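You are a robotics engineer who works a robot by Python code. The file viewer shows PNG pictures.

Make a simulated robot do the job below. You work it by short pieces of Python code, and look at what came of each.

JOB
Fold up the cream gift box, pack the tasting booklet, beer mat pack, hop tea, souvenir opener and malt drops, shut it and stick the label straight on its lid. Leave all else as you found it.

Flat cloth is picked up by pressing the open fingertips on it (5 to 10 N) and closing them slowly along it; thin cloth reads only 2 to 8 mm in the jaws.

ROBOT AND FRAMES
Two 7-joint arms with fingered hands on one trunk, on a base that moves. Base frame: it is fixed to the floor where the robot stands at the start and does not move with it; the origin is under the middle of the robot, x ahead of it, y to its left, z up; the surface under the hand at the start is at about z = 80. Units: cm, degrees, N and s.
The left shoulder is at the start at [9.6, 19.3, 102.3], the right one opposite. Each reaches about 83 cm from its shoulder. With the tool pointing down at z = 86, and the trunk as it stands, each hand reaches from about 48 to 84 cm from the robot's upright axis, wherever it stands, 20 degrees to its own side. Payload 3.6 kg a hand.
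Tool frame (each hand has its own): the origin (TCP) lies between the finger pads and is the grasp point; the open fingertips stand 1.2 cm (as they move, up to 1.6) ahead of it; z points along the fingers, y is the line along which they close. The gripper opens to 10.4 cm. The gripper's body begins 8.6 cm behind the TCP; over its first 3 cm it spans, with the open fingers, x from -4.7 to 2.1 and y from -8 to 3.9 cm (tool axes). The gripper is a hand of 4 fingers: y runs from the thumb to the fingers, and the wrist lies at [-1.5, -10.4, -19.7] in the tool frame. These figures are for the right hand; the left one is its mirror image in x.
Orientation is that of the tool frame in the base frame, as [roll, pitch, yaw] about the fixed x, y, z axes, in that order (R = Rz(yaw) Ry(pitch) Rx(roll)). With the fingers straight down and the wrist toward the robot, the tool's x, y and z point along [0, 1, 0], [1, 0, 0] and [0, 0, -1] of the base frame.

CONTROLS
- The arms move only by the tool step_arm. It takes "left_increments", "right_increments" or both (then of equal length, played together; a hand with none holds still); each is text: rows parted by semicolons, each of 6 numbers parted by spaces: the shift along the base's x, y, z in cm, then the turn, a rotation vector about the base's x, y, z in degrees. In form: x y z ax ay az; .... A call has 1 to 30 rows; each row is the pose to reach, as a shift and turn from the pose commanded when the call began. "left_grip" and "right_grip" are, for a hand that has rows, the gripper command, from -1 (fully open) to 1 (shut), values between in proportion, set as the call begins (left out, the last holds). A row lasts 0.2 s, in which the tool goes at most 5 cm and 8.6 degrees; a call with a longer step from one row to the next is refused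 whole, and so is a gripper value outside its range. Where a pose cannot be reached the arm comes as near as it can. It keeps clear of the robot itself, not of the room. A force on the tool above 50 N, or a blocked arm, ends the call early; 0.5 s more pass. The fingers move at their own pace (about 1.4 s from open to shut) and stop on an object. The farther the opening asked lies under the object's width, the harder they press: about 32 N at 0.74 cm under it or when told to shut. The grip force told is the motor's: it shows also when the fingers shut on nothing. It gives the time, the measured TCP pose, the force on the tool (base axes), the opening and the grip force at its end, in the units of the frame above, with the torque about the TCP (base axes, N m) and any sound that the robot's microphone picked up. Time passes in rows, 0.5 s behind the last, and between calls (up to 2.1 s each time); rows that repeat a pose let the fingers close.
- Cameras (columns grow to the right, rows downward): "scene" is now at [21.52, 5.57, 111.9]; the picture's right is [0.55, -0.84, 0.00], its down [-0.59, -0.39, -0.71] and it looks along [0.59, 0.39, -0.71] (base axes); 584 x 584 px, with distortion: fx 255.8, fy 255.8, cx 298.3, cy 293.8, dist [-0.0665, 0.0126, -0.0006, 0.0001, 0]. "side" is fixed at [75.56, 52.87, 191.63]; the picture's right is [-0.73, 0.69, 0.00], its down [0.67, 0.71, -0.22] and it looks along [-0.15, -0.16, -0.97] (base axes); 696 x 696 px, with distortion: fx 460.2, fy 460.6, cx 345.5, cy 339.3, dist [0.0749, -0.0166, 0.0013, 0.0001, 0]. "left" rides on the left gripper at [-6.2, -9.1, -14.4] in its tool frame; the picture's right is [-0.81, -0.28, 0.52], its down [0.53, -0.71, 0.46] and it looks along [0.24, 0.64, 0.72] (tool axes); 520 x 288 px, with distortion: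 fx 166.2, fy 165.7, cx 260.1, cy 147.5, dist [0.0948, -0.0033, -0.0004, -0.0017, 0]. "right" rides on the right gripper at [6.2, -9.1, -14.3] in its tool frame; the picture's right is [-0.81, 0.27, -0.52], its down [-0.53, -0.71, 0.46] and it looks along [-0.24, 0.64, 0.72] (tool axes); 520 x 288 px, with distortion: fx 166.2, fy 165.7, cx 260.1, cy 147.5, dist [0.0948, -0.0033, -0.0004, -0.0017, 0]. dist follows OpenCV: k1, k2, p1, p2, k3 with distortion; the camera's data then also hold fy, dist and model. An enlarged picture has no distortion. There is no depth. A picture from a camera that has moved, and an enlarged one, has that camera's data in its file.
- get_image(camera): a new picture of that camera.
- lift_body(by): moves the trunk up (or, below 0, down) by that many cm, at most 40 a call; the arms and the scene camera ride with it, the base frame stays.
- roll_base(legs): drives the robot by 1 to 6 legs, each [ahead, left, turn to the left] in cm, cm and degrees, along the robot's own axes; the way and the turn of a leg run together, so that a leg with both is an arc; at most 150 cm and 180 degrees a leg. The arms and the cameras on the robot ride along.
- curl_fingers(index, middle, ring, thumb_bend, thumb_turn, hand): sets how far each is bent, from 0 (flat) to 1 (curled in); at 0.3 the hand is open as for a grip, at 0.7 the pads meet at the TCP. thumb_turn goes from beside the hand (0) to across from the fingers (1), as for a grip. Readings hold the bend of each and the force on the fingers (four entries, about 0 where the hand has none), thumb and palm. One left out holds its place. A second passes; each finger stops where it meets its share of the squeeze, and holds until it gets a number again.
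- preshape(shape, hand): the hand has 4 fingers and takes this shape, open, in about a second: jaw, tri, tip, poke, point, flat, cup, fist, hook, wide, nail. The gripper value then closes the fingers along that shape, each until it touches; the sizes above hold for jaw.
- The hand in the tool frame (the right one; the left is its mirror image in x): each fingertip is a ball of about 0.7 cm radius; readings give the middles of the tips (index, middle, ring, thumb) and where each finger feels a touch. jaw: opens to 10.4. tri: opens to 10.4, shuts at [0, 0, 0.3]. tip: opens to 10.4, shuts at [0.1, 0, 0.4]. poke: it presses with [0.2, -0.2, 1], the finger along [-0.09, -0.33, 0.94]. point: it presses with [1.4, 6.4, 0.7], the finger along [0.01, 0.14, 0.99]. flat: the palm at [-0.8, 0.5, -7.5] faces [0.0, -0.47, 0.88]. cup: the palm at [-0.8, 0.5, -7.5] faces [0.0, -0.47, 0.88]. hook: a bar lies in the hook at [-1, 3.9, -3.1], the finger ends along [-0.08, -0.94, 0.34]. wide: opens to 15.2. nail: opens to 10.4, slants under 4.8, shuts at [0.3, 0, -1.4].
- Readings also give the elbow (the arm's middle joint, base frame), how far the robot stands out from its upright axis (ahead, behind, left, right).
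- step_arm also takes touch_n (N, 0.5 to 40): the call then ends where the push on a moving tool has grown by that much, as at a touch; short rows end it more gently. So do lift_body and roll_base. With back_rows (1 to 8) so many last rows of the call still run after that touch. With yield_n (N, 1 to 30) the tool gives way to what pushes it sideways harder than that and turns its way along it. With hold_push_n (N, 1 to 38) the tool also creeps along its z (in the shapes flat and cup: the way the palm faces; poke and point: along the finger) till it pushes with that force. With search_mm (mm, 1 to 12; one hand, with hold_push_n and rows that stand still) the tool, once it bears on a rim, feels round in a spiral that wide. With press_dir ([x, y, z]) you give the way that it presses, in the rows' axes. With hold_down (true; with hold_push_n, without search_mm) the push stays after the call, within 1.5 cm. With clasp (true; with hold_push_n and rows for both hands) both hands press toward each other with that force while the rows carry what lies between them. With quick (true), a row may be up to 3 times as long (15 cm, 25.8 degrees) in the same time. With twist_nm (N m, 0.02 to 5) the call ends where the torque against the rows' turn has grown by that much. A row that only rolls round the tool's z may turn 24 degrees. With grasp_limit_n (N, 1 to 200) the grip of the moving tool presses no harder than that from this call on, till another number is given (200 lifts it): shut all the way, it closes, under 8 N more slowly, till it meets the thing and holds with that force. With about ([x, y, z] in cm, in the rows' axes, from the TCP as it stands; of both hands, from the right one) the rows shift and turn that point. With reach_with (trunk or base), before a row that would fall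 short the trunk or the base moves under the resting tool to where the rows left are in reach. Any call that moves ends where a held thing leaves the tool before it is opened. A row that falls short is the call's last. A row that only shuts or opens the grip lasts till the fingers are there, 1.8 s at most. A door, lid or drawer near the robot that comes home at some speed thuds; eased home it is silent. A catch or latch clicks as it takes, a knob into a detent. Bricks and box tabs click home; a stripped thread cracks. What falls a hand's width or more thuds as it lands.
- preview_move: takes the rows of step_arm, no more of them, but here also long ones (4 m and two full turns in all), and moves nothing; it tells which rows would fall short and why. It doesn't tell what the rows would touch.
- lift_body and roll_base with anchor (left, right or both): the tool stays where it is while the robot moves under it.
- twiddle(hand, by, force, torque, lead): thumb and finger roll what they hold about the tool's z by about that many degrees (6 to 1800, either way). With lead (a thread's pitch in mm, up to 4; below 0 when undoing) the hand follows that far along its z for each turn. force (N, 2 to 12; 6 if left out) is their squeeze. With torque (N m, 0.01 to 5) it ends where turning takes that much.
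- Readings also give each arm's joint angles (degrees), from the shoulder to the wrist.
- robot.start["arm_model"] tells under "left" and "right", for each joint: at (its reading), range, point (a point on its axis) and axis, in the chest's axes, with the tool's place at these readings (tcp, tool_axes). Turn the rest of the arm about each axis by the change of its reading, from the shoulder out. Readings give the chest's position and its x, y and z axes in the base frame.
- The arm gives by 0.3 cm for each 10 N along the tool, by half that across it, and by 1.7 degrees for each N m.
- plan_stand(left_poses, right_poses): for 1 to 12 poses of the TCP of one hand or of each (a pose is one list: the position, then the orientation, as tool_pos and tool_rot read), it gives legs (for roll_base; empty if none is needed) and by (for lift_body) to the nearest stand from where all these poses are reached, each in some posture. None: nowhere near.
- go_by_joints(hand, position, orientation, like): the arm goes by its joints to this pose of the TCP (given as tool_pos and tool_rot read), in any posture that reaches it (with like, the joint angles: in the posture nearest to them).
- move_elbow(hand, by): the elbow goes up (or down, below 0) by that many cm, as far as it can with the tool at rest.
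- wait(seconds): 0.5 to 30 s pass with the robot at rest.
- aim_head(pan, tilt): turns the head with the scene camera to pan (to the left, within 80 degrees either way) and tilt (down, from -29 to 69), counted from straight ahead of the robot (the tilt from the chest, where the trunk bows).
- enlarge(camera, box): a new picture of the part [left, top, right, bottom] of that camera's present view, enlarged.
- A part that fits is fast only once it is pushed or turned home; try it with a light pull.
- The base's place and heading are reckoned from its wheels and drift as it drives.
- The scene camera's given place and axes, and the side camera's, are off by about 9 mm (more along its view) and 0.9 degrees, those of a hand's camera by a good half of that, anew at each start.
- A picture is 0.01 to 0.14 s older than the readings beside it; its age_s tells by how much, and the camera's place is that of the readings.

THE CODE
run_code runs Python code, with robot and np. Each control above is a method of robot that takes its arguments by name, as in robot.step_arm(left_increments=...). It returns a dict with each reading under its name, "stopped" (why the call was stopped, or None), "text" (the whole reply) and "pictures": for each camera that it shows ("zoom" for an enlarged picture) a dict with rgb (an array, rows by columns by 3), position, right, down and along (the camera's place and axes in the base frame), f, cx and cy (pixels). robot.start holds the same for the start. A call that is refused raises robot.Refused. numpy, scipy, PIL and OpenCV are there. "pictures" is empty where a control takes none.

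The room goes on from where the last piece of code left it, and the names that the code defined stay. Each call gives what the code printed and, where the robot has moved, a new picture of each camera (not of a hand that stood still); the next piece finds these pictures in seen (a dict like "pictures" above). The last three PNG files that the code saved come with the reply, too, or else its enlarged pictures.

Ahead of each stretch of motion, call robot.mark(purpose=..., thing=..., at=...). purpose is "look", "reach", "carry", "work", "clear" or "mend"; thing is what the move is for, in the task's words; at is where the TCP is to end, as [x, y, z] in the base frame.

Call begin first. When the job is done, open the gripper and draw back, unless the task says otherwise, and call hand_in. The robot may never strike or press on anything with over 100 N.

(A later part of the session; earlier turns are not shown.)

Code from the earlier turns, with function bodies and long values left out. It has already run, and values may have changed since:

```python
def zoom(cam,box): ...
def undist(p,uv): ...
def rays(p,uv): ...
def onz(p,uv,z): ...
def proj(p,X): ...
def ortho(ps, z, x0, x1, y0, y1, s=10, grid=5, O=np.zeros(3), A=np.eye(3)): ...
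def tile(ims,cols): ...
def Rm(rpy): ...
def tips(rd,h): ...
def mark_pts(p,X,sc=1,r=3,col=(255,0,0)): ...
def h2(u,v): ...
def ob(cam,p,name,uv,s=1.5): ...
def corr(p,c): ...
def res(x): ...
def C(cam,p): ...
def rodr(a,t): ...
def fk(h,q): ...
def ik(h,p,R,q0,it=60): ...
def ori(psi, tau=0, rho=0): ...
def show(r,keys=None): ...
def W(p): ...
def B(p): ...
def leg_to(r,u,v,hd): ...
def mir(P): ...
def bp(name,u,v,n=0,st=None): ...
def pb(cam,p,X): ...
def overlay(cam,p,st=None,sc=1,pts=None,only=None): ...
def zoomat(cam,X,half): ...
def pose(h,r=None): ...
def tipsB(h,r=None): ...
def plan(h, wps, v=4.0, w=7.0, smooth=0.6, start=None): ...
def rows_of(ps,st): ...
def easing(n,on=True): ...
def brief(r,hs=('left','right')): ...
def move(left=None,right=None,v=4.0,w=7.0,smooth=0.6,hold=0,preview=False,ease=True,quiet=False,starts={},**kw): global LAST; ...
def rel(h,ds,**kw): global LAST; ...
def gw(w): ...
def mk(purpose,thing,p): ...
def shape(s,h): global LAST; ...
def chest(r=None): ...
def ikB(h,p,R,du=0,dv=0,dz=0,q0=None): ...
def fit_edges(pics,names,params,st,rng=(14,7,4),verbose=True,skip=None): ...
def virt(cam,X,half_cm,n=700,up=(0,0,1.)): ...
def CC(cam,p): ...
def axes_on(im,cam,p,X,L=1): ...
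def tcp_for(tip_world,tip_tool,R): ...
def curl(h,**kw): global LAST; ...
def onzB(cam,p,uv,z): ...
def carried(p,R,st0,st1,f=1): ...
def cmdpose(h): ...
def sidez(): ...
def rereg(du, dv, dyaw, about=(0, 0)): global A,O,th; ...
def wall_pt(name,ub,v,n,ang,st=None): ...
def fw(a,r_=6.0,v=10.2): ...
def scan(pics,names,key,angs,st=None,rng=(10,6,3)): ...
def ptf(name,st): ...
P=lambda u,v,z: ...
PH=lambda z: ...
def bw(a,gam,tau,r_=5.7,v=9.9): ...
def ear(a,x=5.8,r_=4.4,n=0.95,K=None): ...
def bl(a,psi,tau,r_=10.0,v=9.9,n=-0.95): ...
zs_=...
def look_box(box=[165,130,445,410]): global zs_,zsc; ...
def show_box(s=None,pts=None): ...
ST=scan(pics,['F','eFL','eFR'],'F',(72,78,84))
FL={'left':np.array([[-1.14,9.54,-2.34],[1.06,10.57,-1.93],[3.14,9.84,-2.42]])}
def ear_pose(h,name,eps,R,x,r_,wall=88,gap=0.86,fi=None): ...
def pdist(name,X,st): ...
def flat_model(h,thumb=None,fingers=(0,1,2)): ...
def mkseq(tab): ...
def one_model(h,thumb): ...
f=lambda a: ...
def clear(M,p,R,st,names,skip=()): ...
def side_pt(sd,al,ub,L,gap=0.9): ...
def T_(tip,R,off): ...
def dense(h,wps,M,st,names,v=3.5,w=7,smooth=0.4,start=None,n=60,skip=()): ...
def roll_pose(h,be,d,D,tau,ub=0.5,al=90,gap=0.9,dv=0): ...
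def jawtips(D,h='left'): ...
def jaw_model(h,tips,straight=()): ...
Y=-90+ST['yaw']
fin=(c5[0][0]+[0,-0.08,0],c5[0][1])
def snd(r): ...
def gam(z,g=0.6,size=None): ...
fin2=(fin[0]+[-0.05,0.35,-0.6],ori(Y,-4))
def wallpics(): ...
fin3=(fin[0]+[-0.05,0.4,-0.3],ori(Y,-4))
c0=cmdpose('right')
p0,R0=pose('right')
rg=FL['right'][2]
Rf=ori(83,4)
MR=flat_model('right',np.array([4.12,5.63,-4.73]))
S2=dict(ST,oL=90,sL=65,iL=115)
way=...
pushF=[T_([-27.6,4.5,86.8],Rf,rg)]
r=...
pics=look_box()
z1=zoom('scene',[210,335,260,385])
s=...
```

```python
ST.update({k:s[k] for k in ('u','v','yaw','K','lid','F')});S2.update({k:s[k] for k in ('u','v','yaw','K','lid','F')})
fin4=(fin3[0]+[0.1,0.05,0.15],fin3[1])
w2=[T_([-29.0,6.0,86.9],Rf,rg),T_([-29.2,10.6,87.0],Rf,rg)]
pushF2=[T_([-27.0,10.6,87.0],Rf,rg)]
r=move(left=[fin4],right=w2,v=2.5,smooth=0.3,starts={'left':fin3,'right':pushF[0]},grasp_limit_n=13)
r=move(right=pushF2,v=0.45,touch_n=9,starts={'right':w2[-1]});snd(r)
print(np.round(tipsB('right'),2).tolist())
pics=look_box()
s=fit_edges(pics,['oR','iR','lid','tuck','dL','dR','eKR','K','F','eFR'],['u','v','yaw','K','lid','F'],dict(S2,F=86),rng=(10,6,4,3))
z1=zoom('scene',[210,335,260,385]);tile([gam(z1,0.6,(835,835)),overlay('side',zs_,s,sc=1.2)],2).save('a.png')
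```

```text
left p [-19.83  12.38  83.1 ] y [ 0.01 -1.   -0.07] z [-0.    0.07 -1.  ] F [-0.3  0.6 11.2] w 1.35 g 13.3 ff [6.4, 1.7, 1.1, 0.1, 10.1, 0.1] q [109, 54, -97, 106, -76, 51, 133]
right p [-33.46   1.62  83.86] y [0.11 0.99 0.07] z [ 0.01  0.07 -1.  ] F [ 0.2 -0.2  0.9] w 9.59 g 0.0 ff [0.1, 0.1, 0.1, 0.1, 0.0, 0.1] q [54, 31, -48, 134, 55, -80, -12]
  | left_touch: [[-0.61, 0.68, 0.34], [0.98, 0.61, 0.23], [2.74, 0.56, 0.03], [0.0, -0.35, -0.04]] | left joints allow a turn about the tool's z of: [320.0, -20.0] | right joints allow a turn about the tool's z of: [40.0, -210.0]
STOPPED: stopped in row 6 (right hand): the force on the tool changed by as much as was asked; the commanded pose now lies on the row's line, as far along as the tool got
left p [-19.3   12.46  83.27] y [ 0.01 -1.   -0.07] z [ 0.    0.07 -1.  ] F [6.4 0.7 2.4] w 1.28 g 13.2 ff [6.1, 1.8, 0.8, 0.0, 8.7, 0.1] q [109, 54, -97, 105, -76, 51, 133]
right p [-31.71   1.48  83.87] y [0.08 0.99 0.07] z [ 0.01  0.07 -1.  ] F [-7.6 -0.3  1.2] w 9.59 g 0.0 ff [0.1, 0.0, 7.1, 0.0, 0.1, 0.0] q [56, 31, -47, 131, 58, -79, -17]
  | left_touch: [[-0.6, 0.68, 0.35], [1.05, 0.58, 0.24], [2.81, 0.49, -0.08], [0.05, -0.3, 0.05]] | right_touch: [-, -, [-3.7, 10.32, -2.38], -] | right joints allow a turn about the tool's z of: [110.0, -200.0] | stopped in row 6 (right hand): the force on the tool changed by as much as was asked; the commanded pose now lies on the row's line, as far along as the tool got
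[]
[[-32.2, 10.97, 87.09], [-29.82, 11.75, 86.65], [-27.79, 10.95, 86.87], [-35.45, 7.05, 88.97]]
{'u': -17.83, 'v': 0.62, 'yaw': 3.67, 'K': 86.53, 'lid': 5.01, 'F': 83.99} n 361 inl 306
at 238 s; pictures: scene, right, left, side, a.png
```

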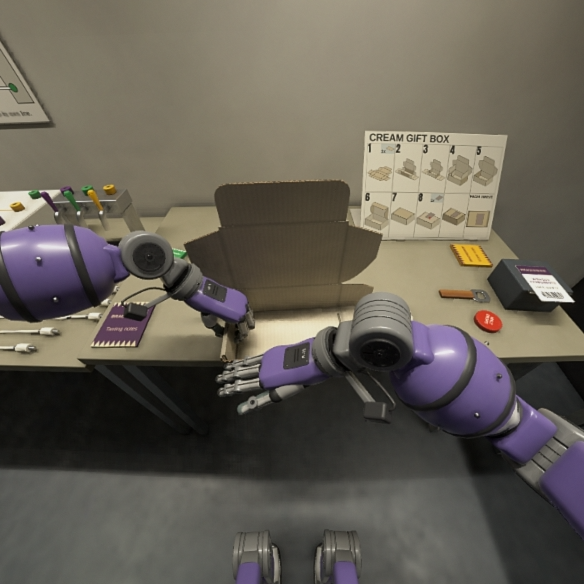

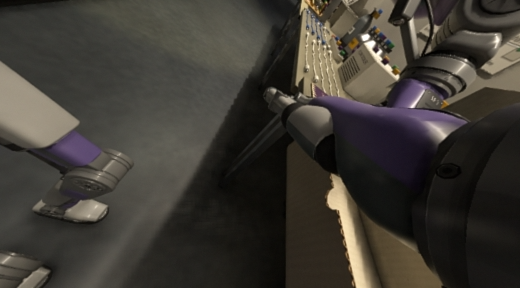

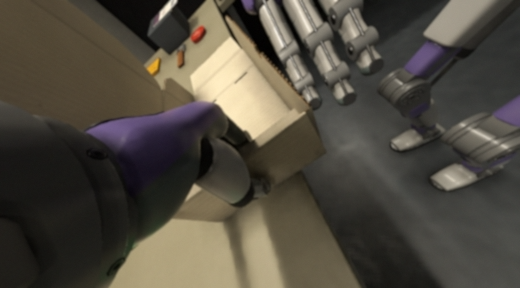

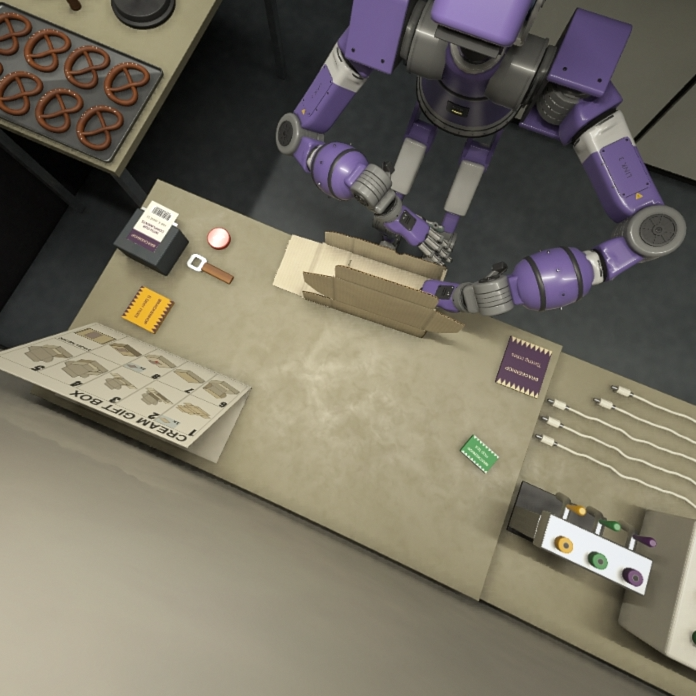

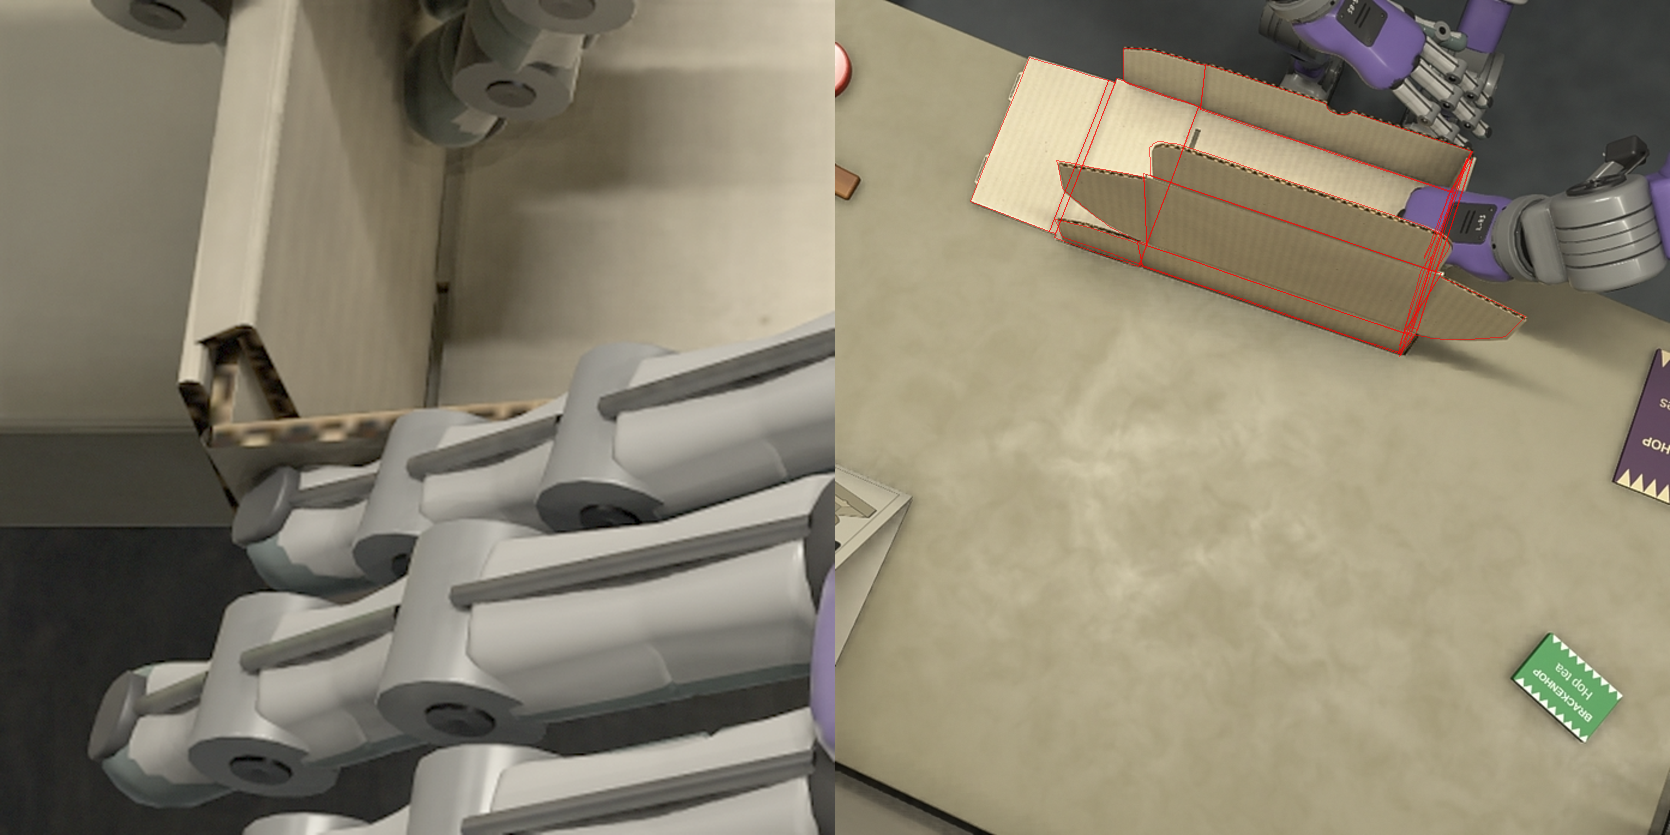

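```python
ST.update({k:s[k] for k in ('u','v','yaw','K','lid','F')});S2.update({k:s[k] for k in ('u','v','yaw','K','lid','F')})
X=bp('base',-7.0,11.8,7.3,S2)
va=virt('left',X,2.6,640);vb=virt('scene',X,2.6,640);vc=virt('side',X,2.6,640)
X2=bp('base',7.0,11.8,7.3,S2)
vd=virt('left',X2,3.2,640);ve=virt('left',bp('base',-5,12,3,S2),7,640);vf=virt('side',bp('base',-7.6,-20.2,0,S2),2.6,640)
tile([gam(x,0.7) for x in (va,vb,vc,vd,ve,vf)],3).save('a.png')
```

```text
at 238 s; pictures: a.png
```

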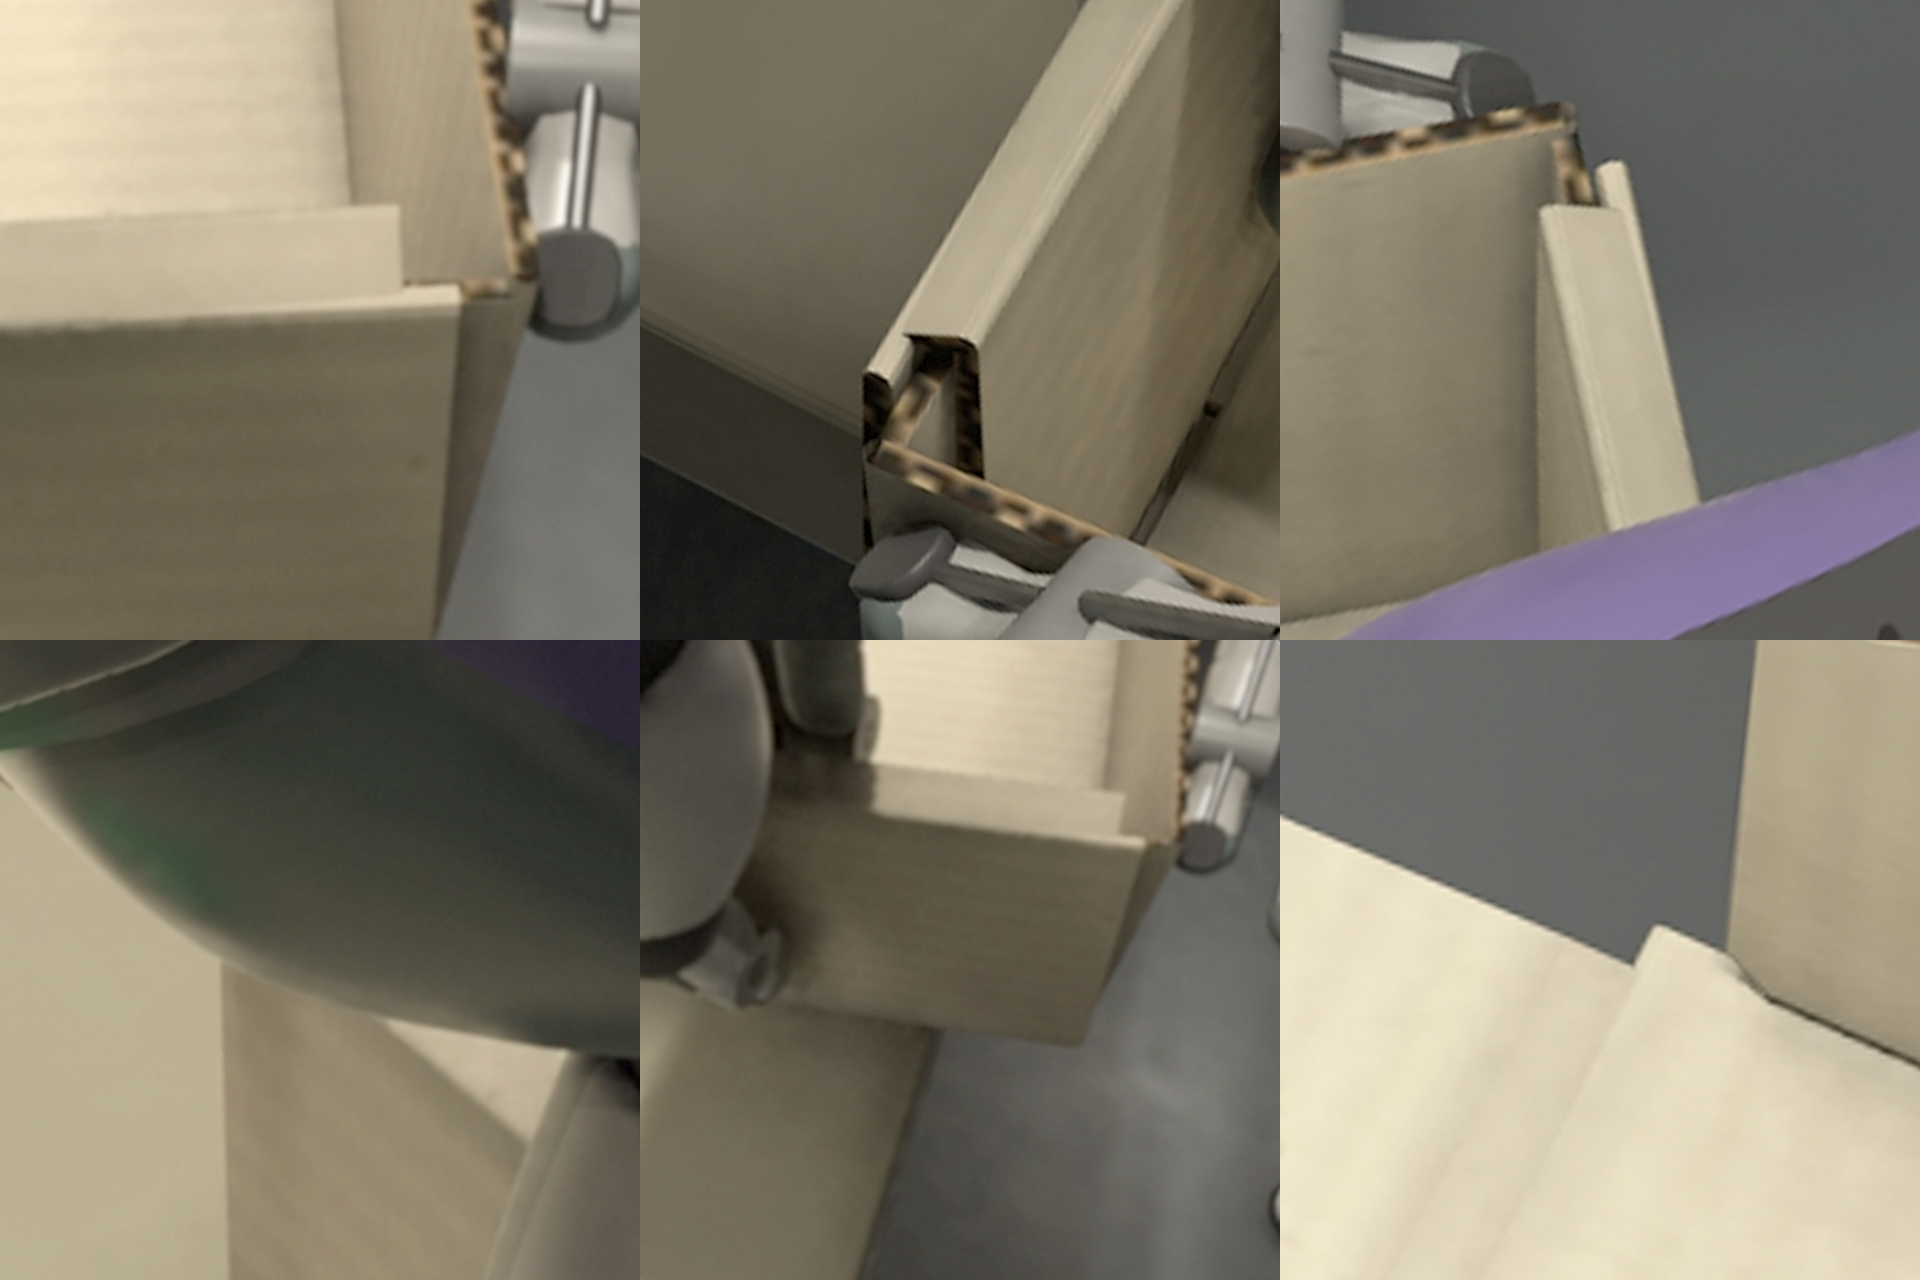

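```python
r=robot.step_arm(left_increments='0 0 0 0 0 0;0 0 0 0 0 0;0 0 0 0 0 0',grasp_limit_n=5);LAST=r;brief(r);snd(r)
print(np.round(tipsB('right'),2).tolist(),np.round(tipsB('left'),2).tolist())
def refit(st,**kw):
    global pics
    pics=look_box()
    return fit_edges(pics,['oR','iR','lid','tuck','dL','dR','eKR','K','F','eFR'],['u','v','yaw','K','lid','F'],dict(st,**kw),rng=(10,6,4,3))
s=refit(S2,F=86)
def foldpics(s):
    X=bp('base',-7.0,11.8,7.3,s)
    tile([gam(virt(c,X,2.6,640),0.7) for c in ('left','scene','side')],3).save('a.png')
foldpics(s)
```

```text
left p [-19.37  12.38  83.25] y [ 0.01 -1.   -0.06] z [ 0.    0.06 -1.  ] F [ 4.1 -1.   3. ] w 0.96 g 5.0 ff [3.3, 1.0, 0.0, 0.0, 3.4, 0.0] q [109, 54, -97, 105, -76, 51, 133]
right p [-31.59   1.41  83.78] y [0.09 0.99 0.07] z [ 0.01  0.07 -1.  ] F [-5.1  1.5  0. ] w 9.59 g 0.0 ff [0.0, 0.0, 4.7, 0.1, 0.0, 0.0] q [56, 31, -47, 131, 58, -79, -16]
  | left_mean force: [5.04, 2.07, 2.84] | left_touch: [[-0.59, 0.64, 0.35], [1.14, 0.61, 0.3], -, [0.03, -0.25, 0.21]] | right_mean force: [-5.95, -2.53, 0.08] | right_touch: [-, -, [-4.08, 10.26, -2.93], -] | left joints allow a turn about the tool's z of: [320.0, -20.0]
[]
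[[-31.89, 10.9, 86.99], [-29.5, 11.64, 86.54], [-27.12, 10.64, 87.43], [-35.22, 7.06, 88.88]] [[-19.97, 11.22, 82.77], [-18.24, 11.13, 82.86], [-16.59, 11.4, 83.22], [-19.37, 13.29, 83.08]]
{'u': -17.45, 'v': 0.55, 'yaw': 4.25, 'K': 85.75, 'lid': 4.05, 'F': 84.87} n 347 inl 281
at 239 s; pictures: scene, left, side, a.png
```

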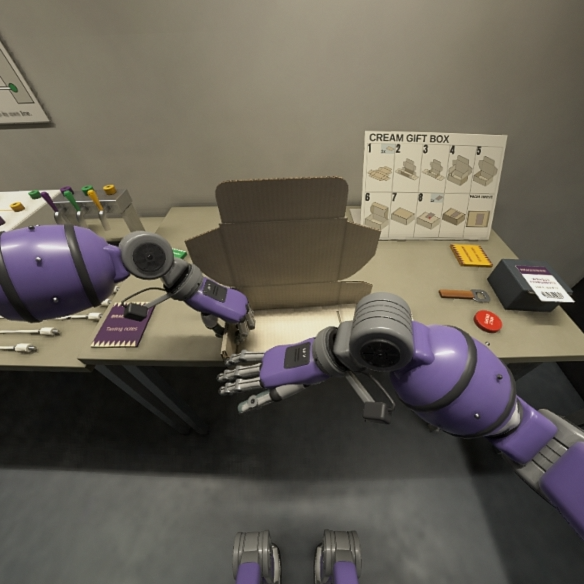

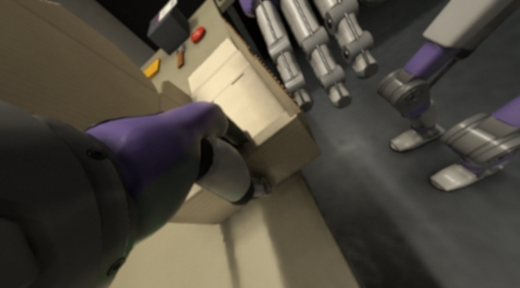

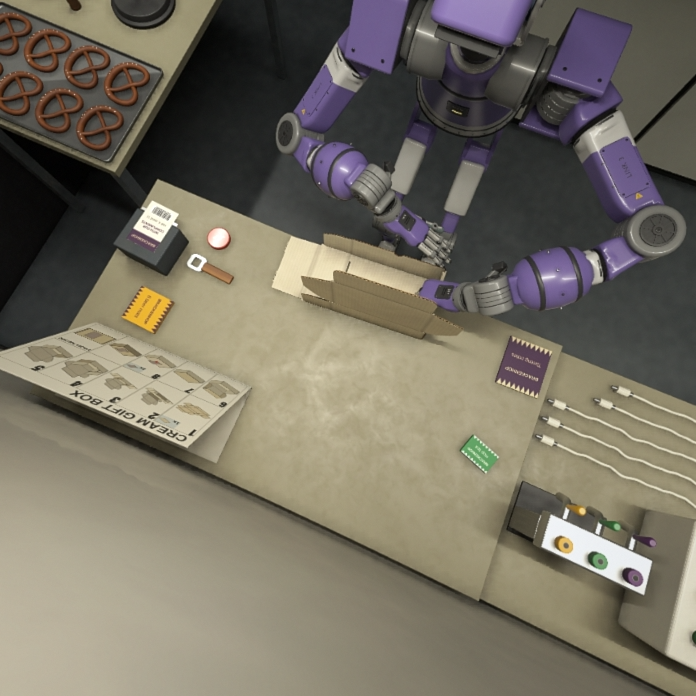

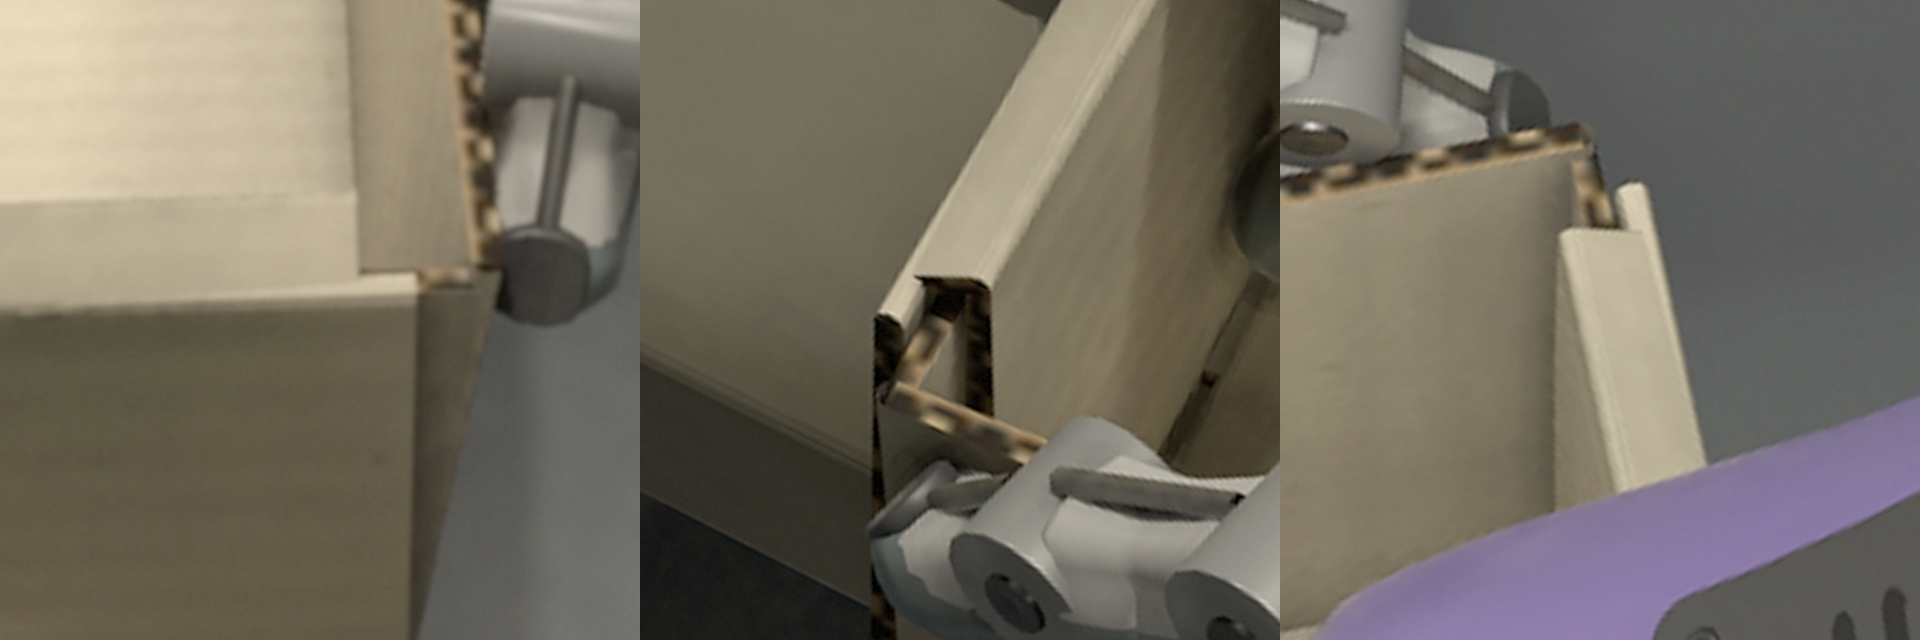

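```python
Rp=ori(Y+1.5,12)
tgt=(np.array([-19.4,12.35,81.5]),Rp)
mk('mend','left inner wall of the gift box',tgt[0])
r=move(left=[(np.array([-19.6,12.38,83.0]),Rp),tgt],v=0.45,w=5,smooth=0.2,touch_n=12,starts={'left':fin4});snd(r)
print(np.round(tipsB('left'),2).tolist())
s=refit(S2,**{k:s[k] for k in ('u','v','yaw')});foldpics(s)
```

```text
left p [-18.92  12.37  81.9 ] y [ 0.03 -0.98  0.21] z [ 0.01 -0.21 -0.98] F [0.3 1.1 7.1] w 1.18 g 4.9 ff [2.5, 1.3, 0.7, 0.0, 5.5, 0.1] q [97, 58, -89, 99, -58, 46, 110]
right p [-31.46   1.38  83.85] y [0.11 0.99 0.07] z [ 0.01  0.07 -1.  ] F [-0.6 -0.3  0.1] w 9.59 g 0.0 ff [0.1, 0.0, 0.0, 0.0, 0.1, 0.1] q [56, 31, -47, 131, 58, -79, -15]
  | left_touch: [[-0.61, 0.74, 0.25], [1.13, 0.61, 0.21], [2.68, 0.6, -0.13], [-0.09, -0.26, 0.27]] | left joints allow a turn about the tool's z of: [330.0, -20.0]
[]
[[-19.49, 11.11, 81.76], [-17.76, 11.09, 81.87], [-16.06, 11.24, 82.13], [-19.13, 13.07, 81.5]]
{'u': -16.95, 'v': 0.31, 'yaw': 4.36, 'K': 87.72, 'lid': 3.37, 'F': 84.37} n 339 inl 293
at 241 s; pictures: scene, left, side, a.png
```

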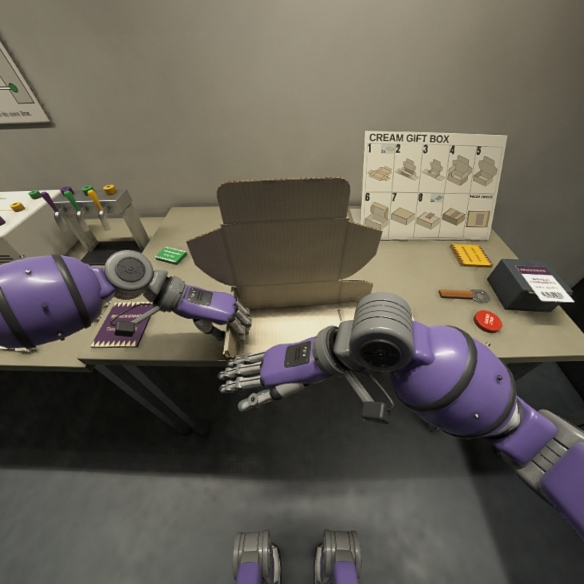

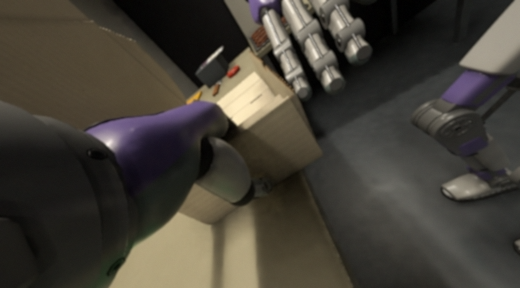

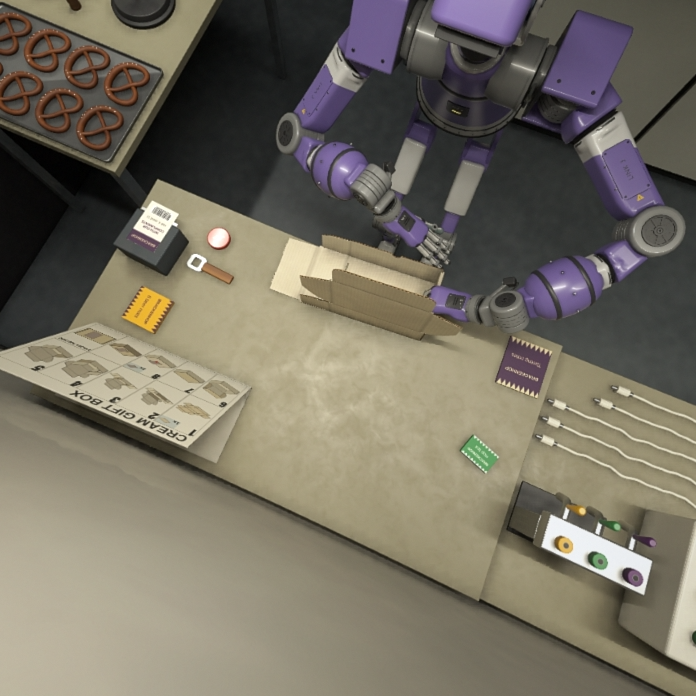

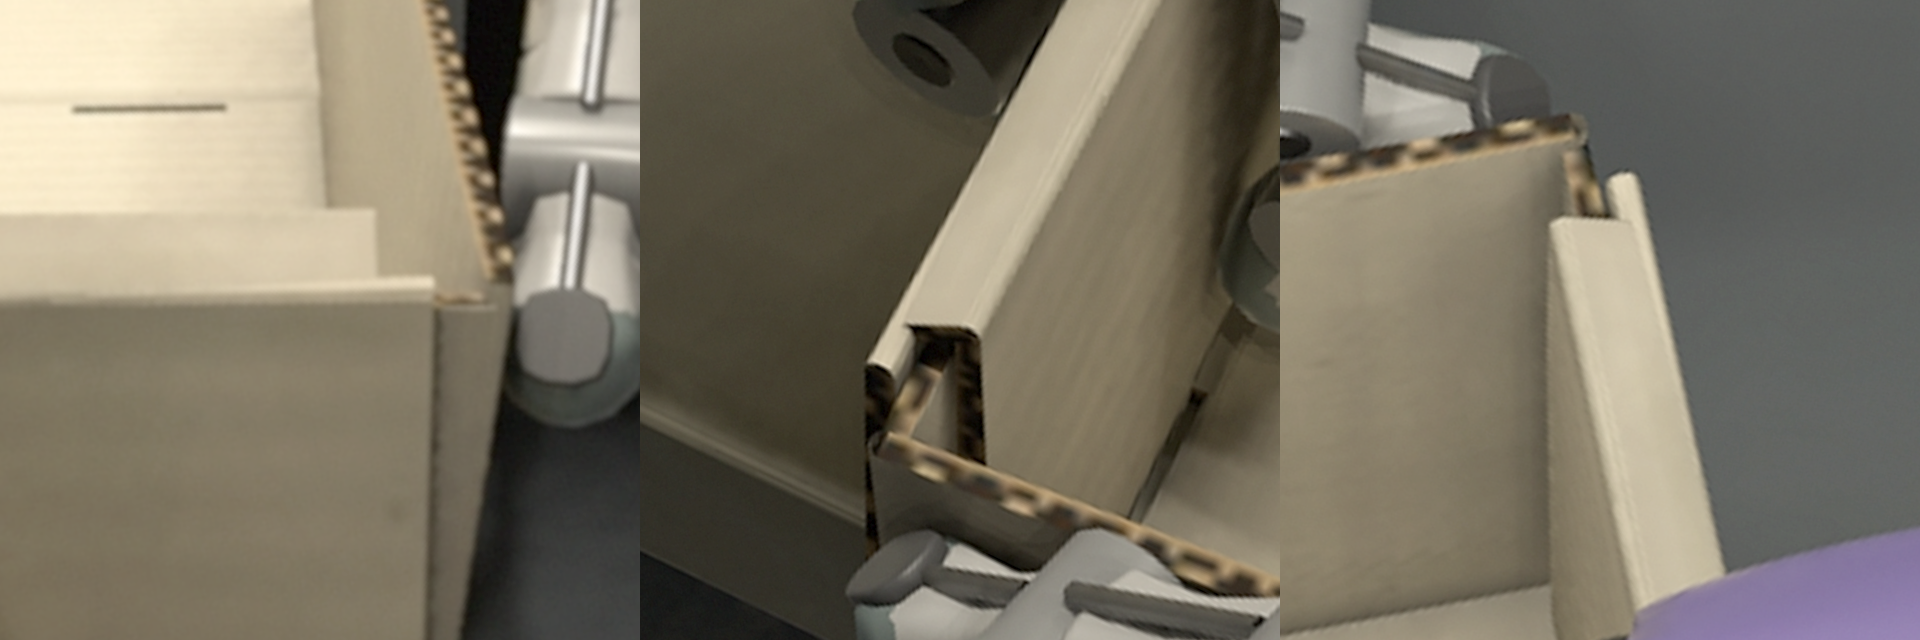

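```python
S2.update({k:s[k] for k in ('u','v','yaw','K','lid','F')})
X=bp('base',-1.0,11.5,6.0,S2)
tile([gam(virt(c,X,6,640),0.6) for c in ('left','scene','right')],3).save('a.png')
c0=cmdpose('left');print(c0[0],pose('left')[0])
```

```text
left cmd-meas [-0.15 -0.15 -0.04] [ 0.4 -0.1  0.8] res 0.04
[-19.06564686  12.22018203  81.85560475] [-18.91751187  12.36623568  81.9       ]
at 241 s; pictures: scene, side, a.png
```

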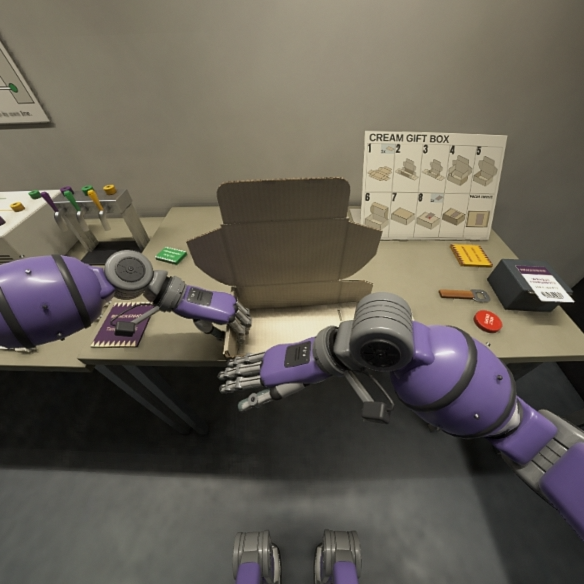

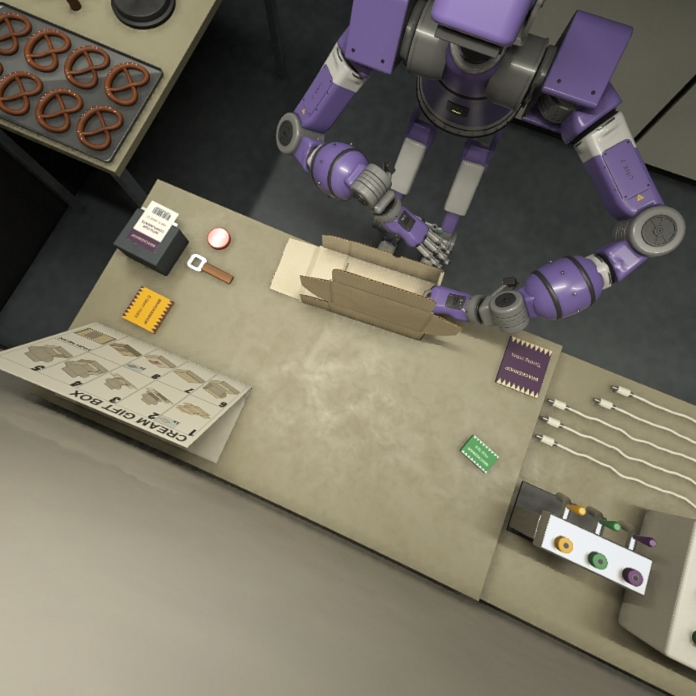

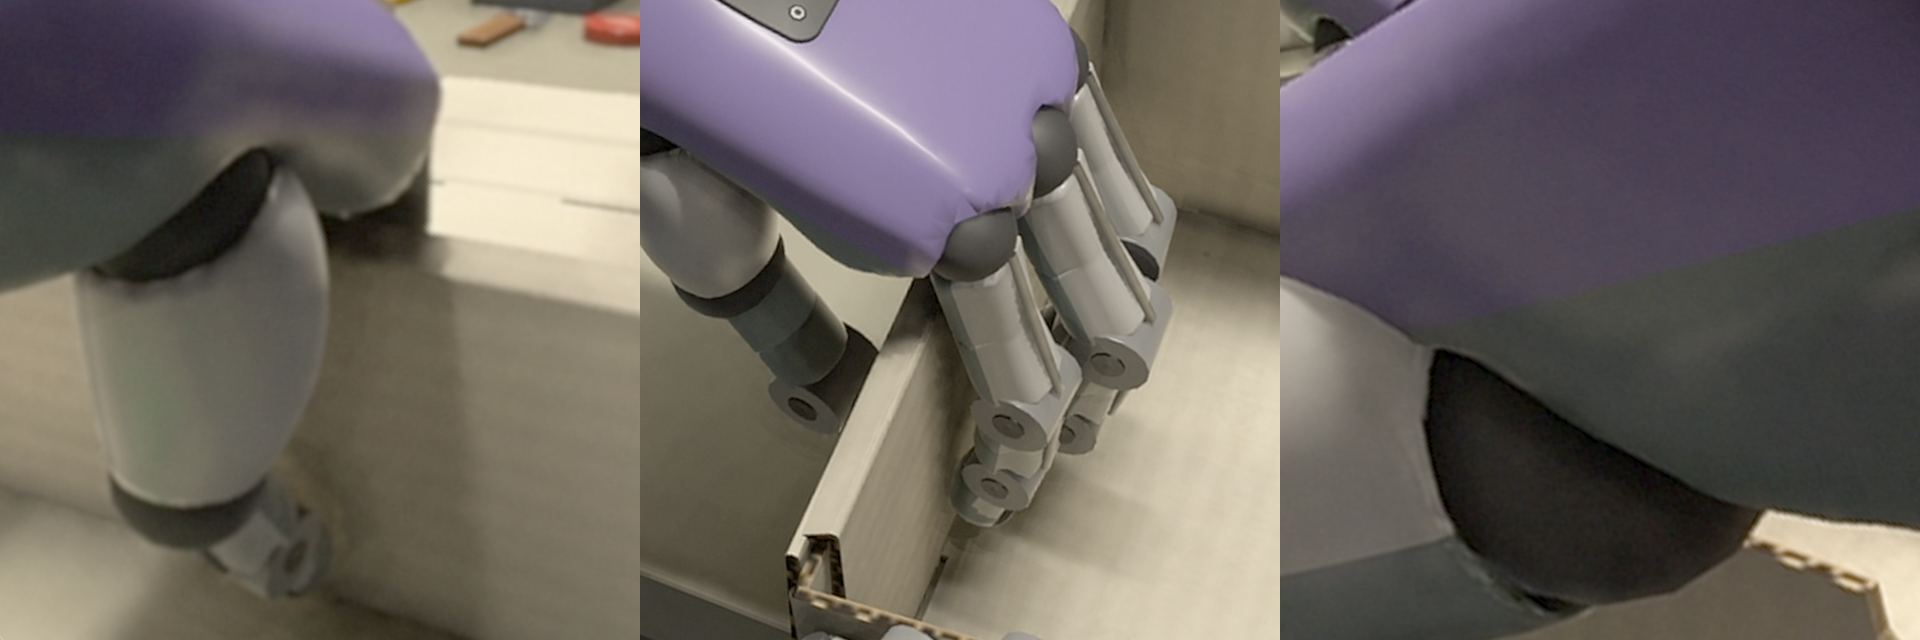

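```python
tgt=(np.array([-19.0,12.25,81.0]),ori(Y+2.5,17))
r=move(left=[(np.array([-19.05,12.22,81.7]),tgt[1]),tgt],v=0.3,w=3,smooth=0.1,touch_n=12,starts={'left':c0});snd(r)
print(np.round(tipsB('left'),2).tolist())
s=refit(S2);foldpics(s)
```

```text
left p [-18.87  12.2   81.46] y [ 0.04 -0.95  0.3 ] z [ 0.01 -0.3  -0.96] F [-1.2  1.2 11.4] w 1.17 g 5.0 ff [4.7, 1.6, 0.4, 0.1, 9.7, 0.0] q [92, 58, -85, 96, -51, 46, 102]
right p [-31.5    1.4   83.87] y [0.11 0.99 0.07] z [ 0.01  0.07 -1.  ] F [-0.1 -0.4 -0.2] w 9.59 g 0.0 ff [0.1, 0.0, 0.1, 0.0, 0.1, 0.0] q [56, 31, -47, 131, 58, -79, -15]
  | left_touch: [[-0.93, 2.2, -6.46], [1.07, 0.54, 0.27], [2.86, 0.56, -0.13], [-0.15, -0.63, 0.61]] | left joints allow a turn about the tool's z of: [350.0, -30.0]
[]
[[-19.34, 11.02, 81.55], [-17.71, 10.93, 81.54], [-15.96, 11.11, 81.76], [-18.96, 13.03, 81.03]]
{'u': -17.25, 'v': -0.41, 'yaw': 3.4, 'K': 89.16, 'lid': 1.36, 'F': 83.57} n 183 inl 144
at 242 s; pictures: scene, left, side, a.png
```

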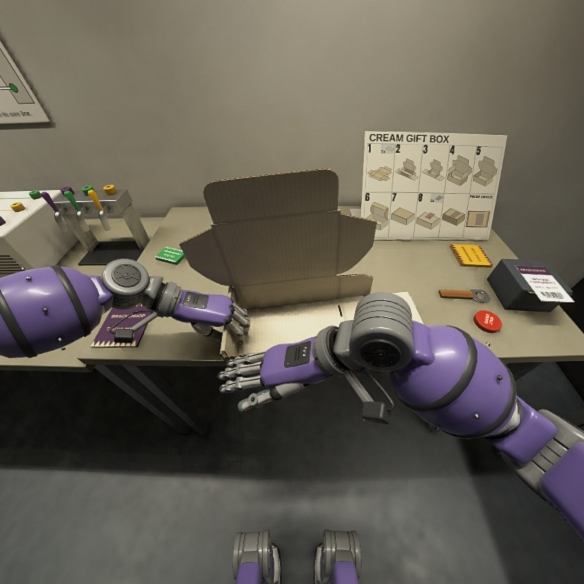

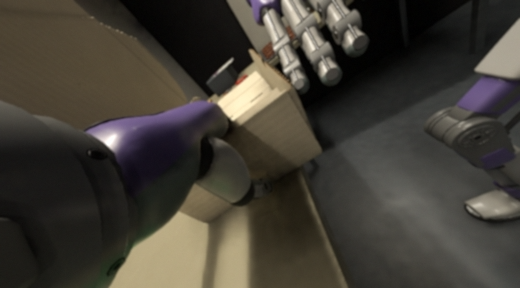

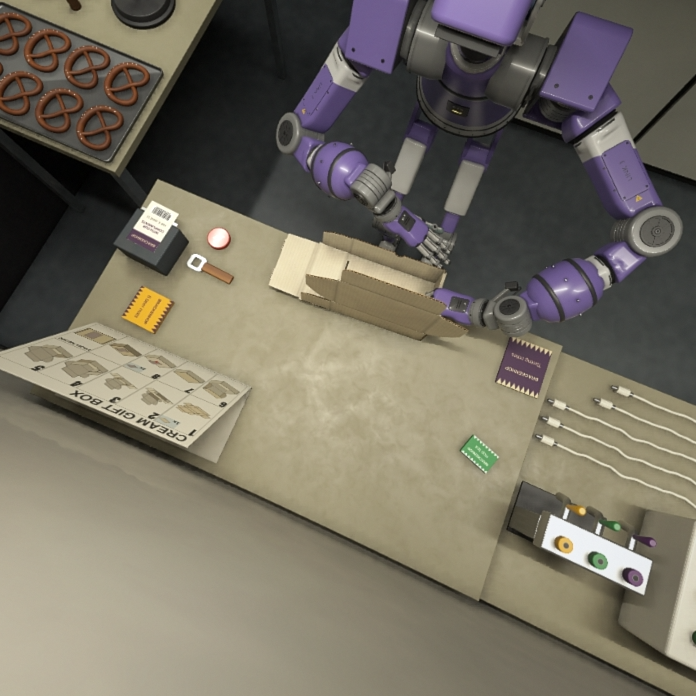

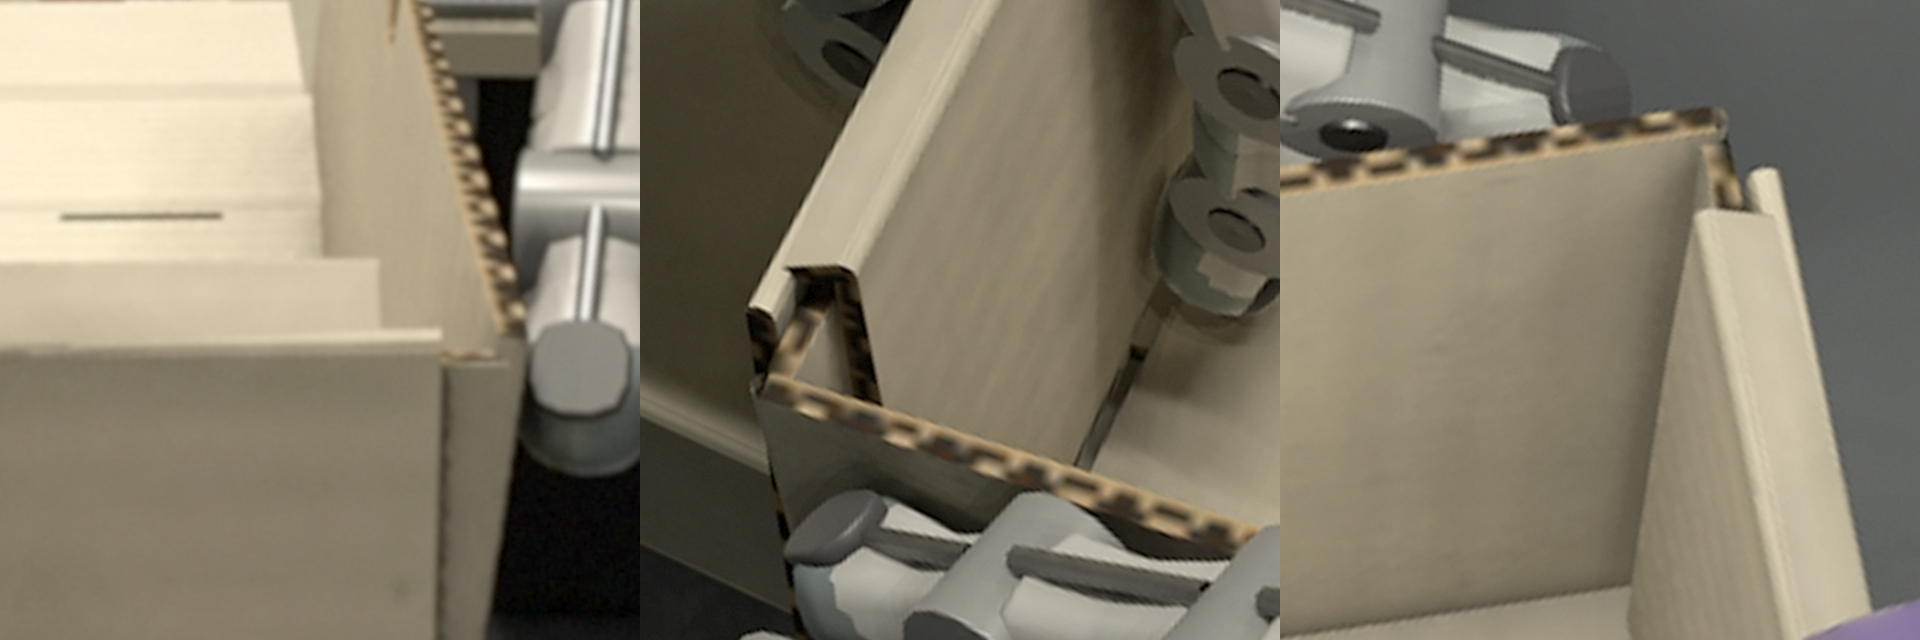

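```python
c0=cmdpose('left')
lv=(np.array([-18.9,12.25,82.3]),ori(Y+2.5,2))
r=move(left=[lv],v=0.5,w=3.5,starts={'left':c0})
s=refit(S2);print(np.round(bp('base',-1.0,12.05,0,s),2))
wv=bp('base',-1.0,12.05,0,s)[1]
op=(np.array([-18.9,wv-1.25,82.0]),ori(-90+s['yaw'],1))
r=move(left=[op],v=0.6,left_grip=gw(3.0),grasp_limit_n=200,starts={'left':lv})
print(np.round(tipsB('left'),2).tolist());snd(r)
s=refit(s)
X=bp('base',-5.0,11.3,4.0,s)
tile([gam(virt('scene',X,6,640),0.6),gam(virt('scene',bp('base',-7.0,11.8,7.3,s),2.6,640),0.7),gam(virt('left',bp('base',-7.0,11.8,7.3,s),2.6,640),0.7)],3).save('a.png')
```

```text
left cmd-meas [-0.16  0.01 -0.49] [-0.3 -0.   1. ] res 0.07
left p [-18.81  12.08  82.38] y [ 0.04 -1.    0.03] z [ 0.   -0.03 -1.  ] F [-0.6  0.6  0.7] w 1.05 g 4.8 ff [2.3, 0.9, 0.6, 0.0, 3.6, 0.0] q [105, 55, -95, 103, -71, 48, 126]
right p [-31.44   1.4   83.85] y [0.11 0.99 0.07] z [ 0.01  0.07 -1.  ] F [-0.6  0.6  0. ] w 9.59 g 0.1 ff [0.1, 0.0, 0.0, 0.1, 0.0, 0.0] q [56, 31, -47, 131, 58, -79, -15]
  | left_touch: [[-0.66, 0.61, 0.29], [1.08, 0.55, 0.18], [2.69, 0.51, 0.0], [0.01, -0.46, 0.32]] | left joints allow a turn about the tool's z of: [320.0, -20.0]
{'u': -16.67, 'v': 0.33, 'yaw': 4.72, 'K': 88.99, 'lid': 2.2, 'F': 82.31} n 261 inl 215
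[-18.66  12.26  80.25]
left p [-18.77  11.04  82.13] y [ 0.07 -1.    0.02] z [ 0.   -0.02 -1.  ] F [ 0.3 -0.1  1.1] w 3.3 g 0.1 ff [0.1, 0.4, 0.1, 0.0, 0.1, 0.0] q [105, 53, -96, 104, -74, 46, 132]
right p [-31.45   1.39  83.85] y [0.11 0.99 0.07] z [ 0.01  0.07 -1.  ] F [ 0.2  0.5 -0.2] w 9.59 g 0.1 ff [0.0, 0.0, 0.2, 0.0, 0.0, 0.0] q [56, 31, -47, 131, 58, -79, -15]
  | left_touch: [-, [1.1, 1.69, 0.66], -, -] | left joints allow a turn about the tool's z of: [320.0, -20.0]
[[-19.21, 8.63, 81.79], [-17.54, 8.74, 81.79], [-15.98, 8.9, 81.95], [-19.0, 13.57, 81.78]]
[]
{'u': -16.8, 'v': 0.15, 'yaw': 5.3, 'K': 87.36, 'lid': 3.64, 'F': 84.29} n 336 inl 296
at 246 s; pictures: scene, left, side, a.png
```

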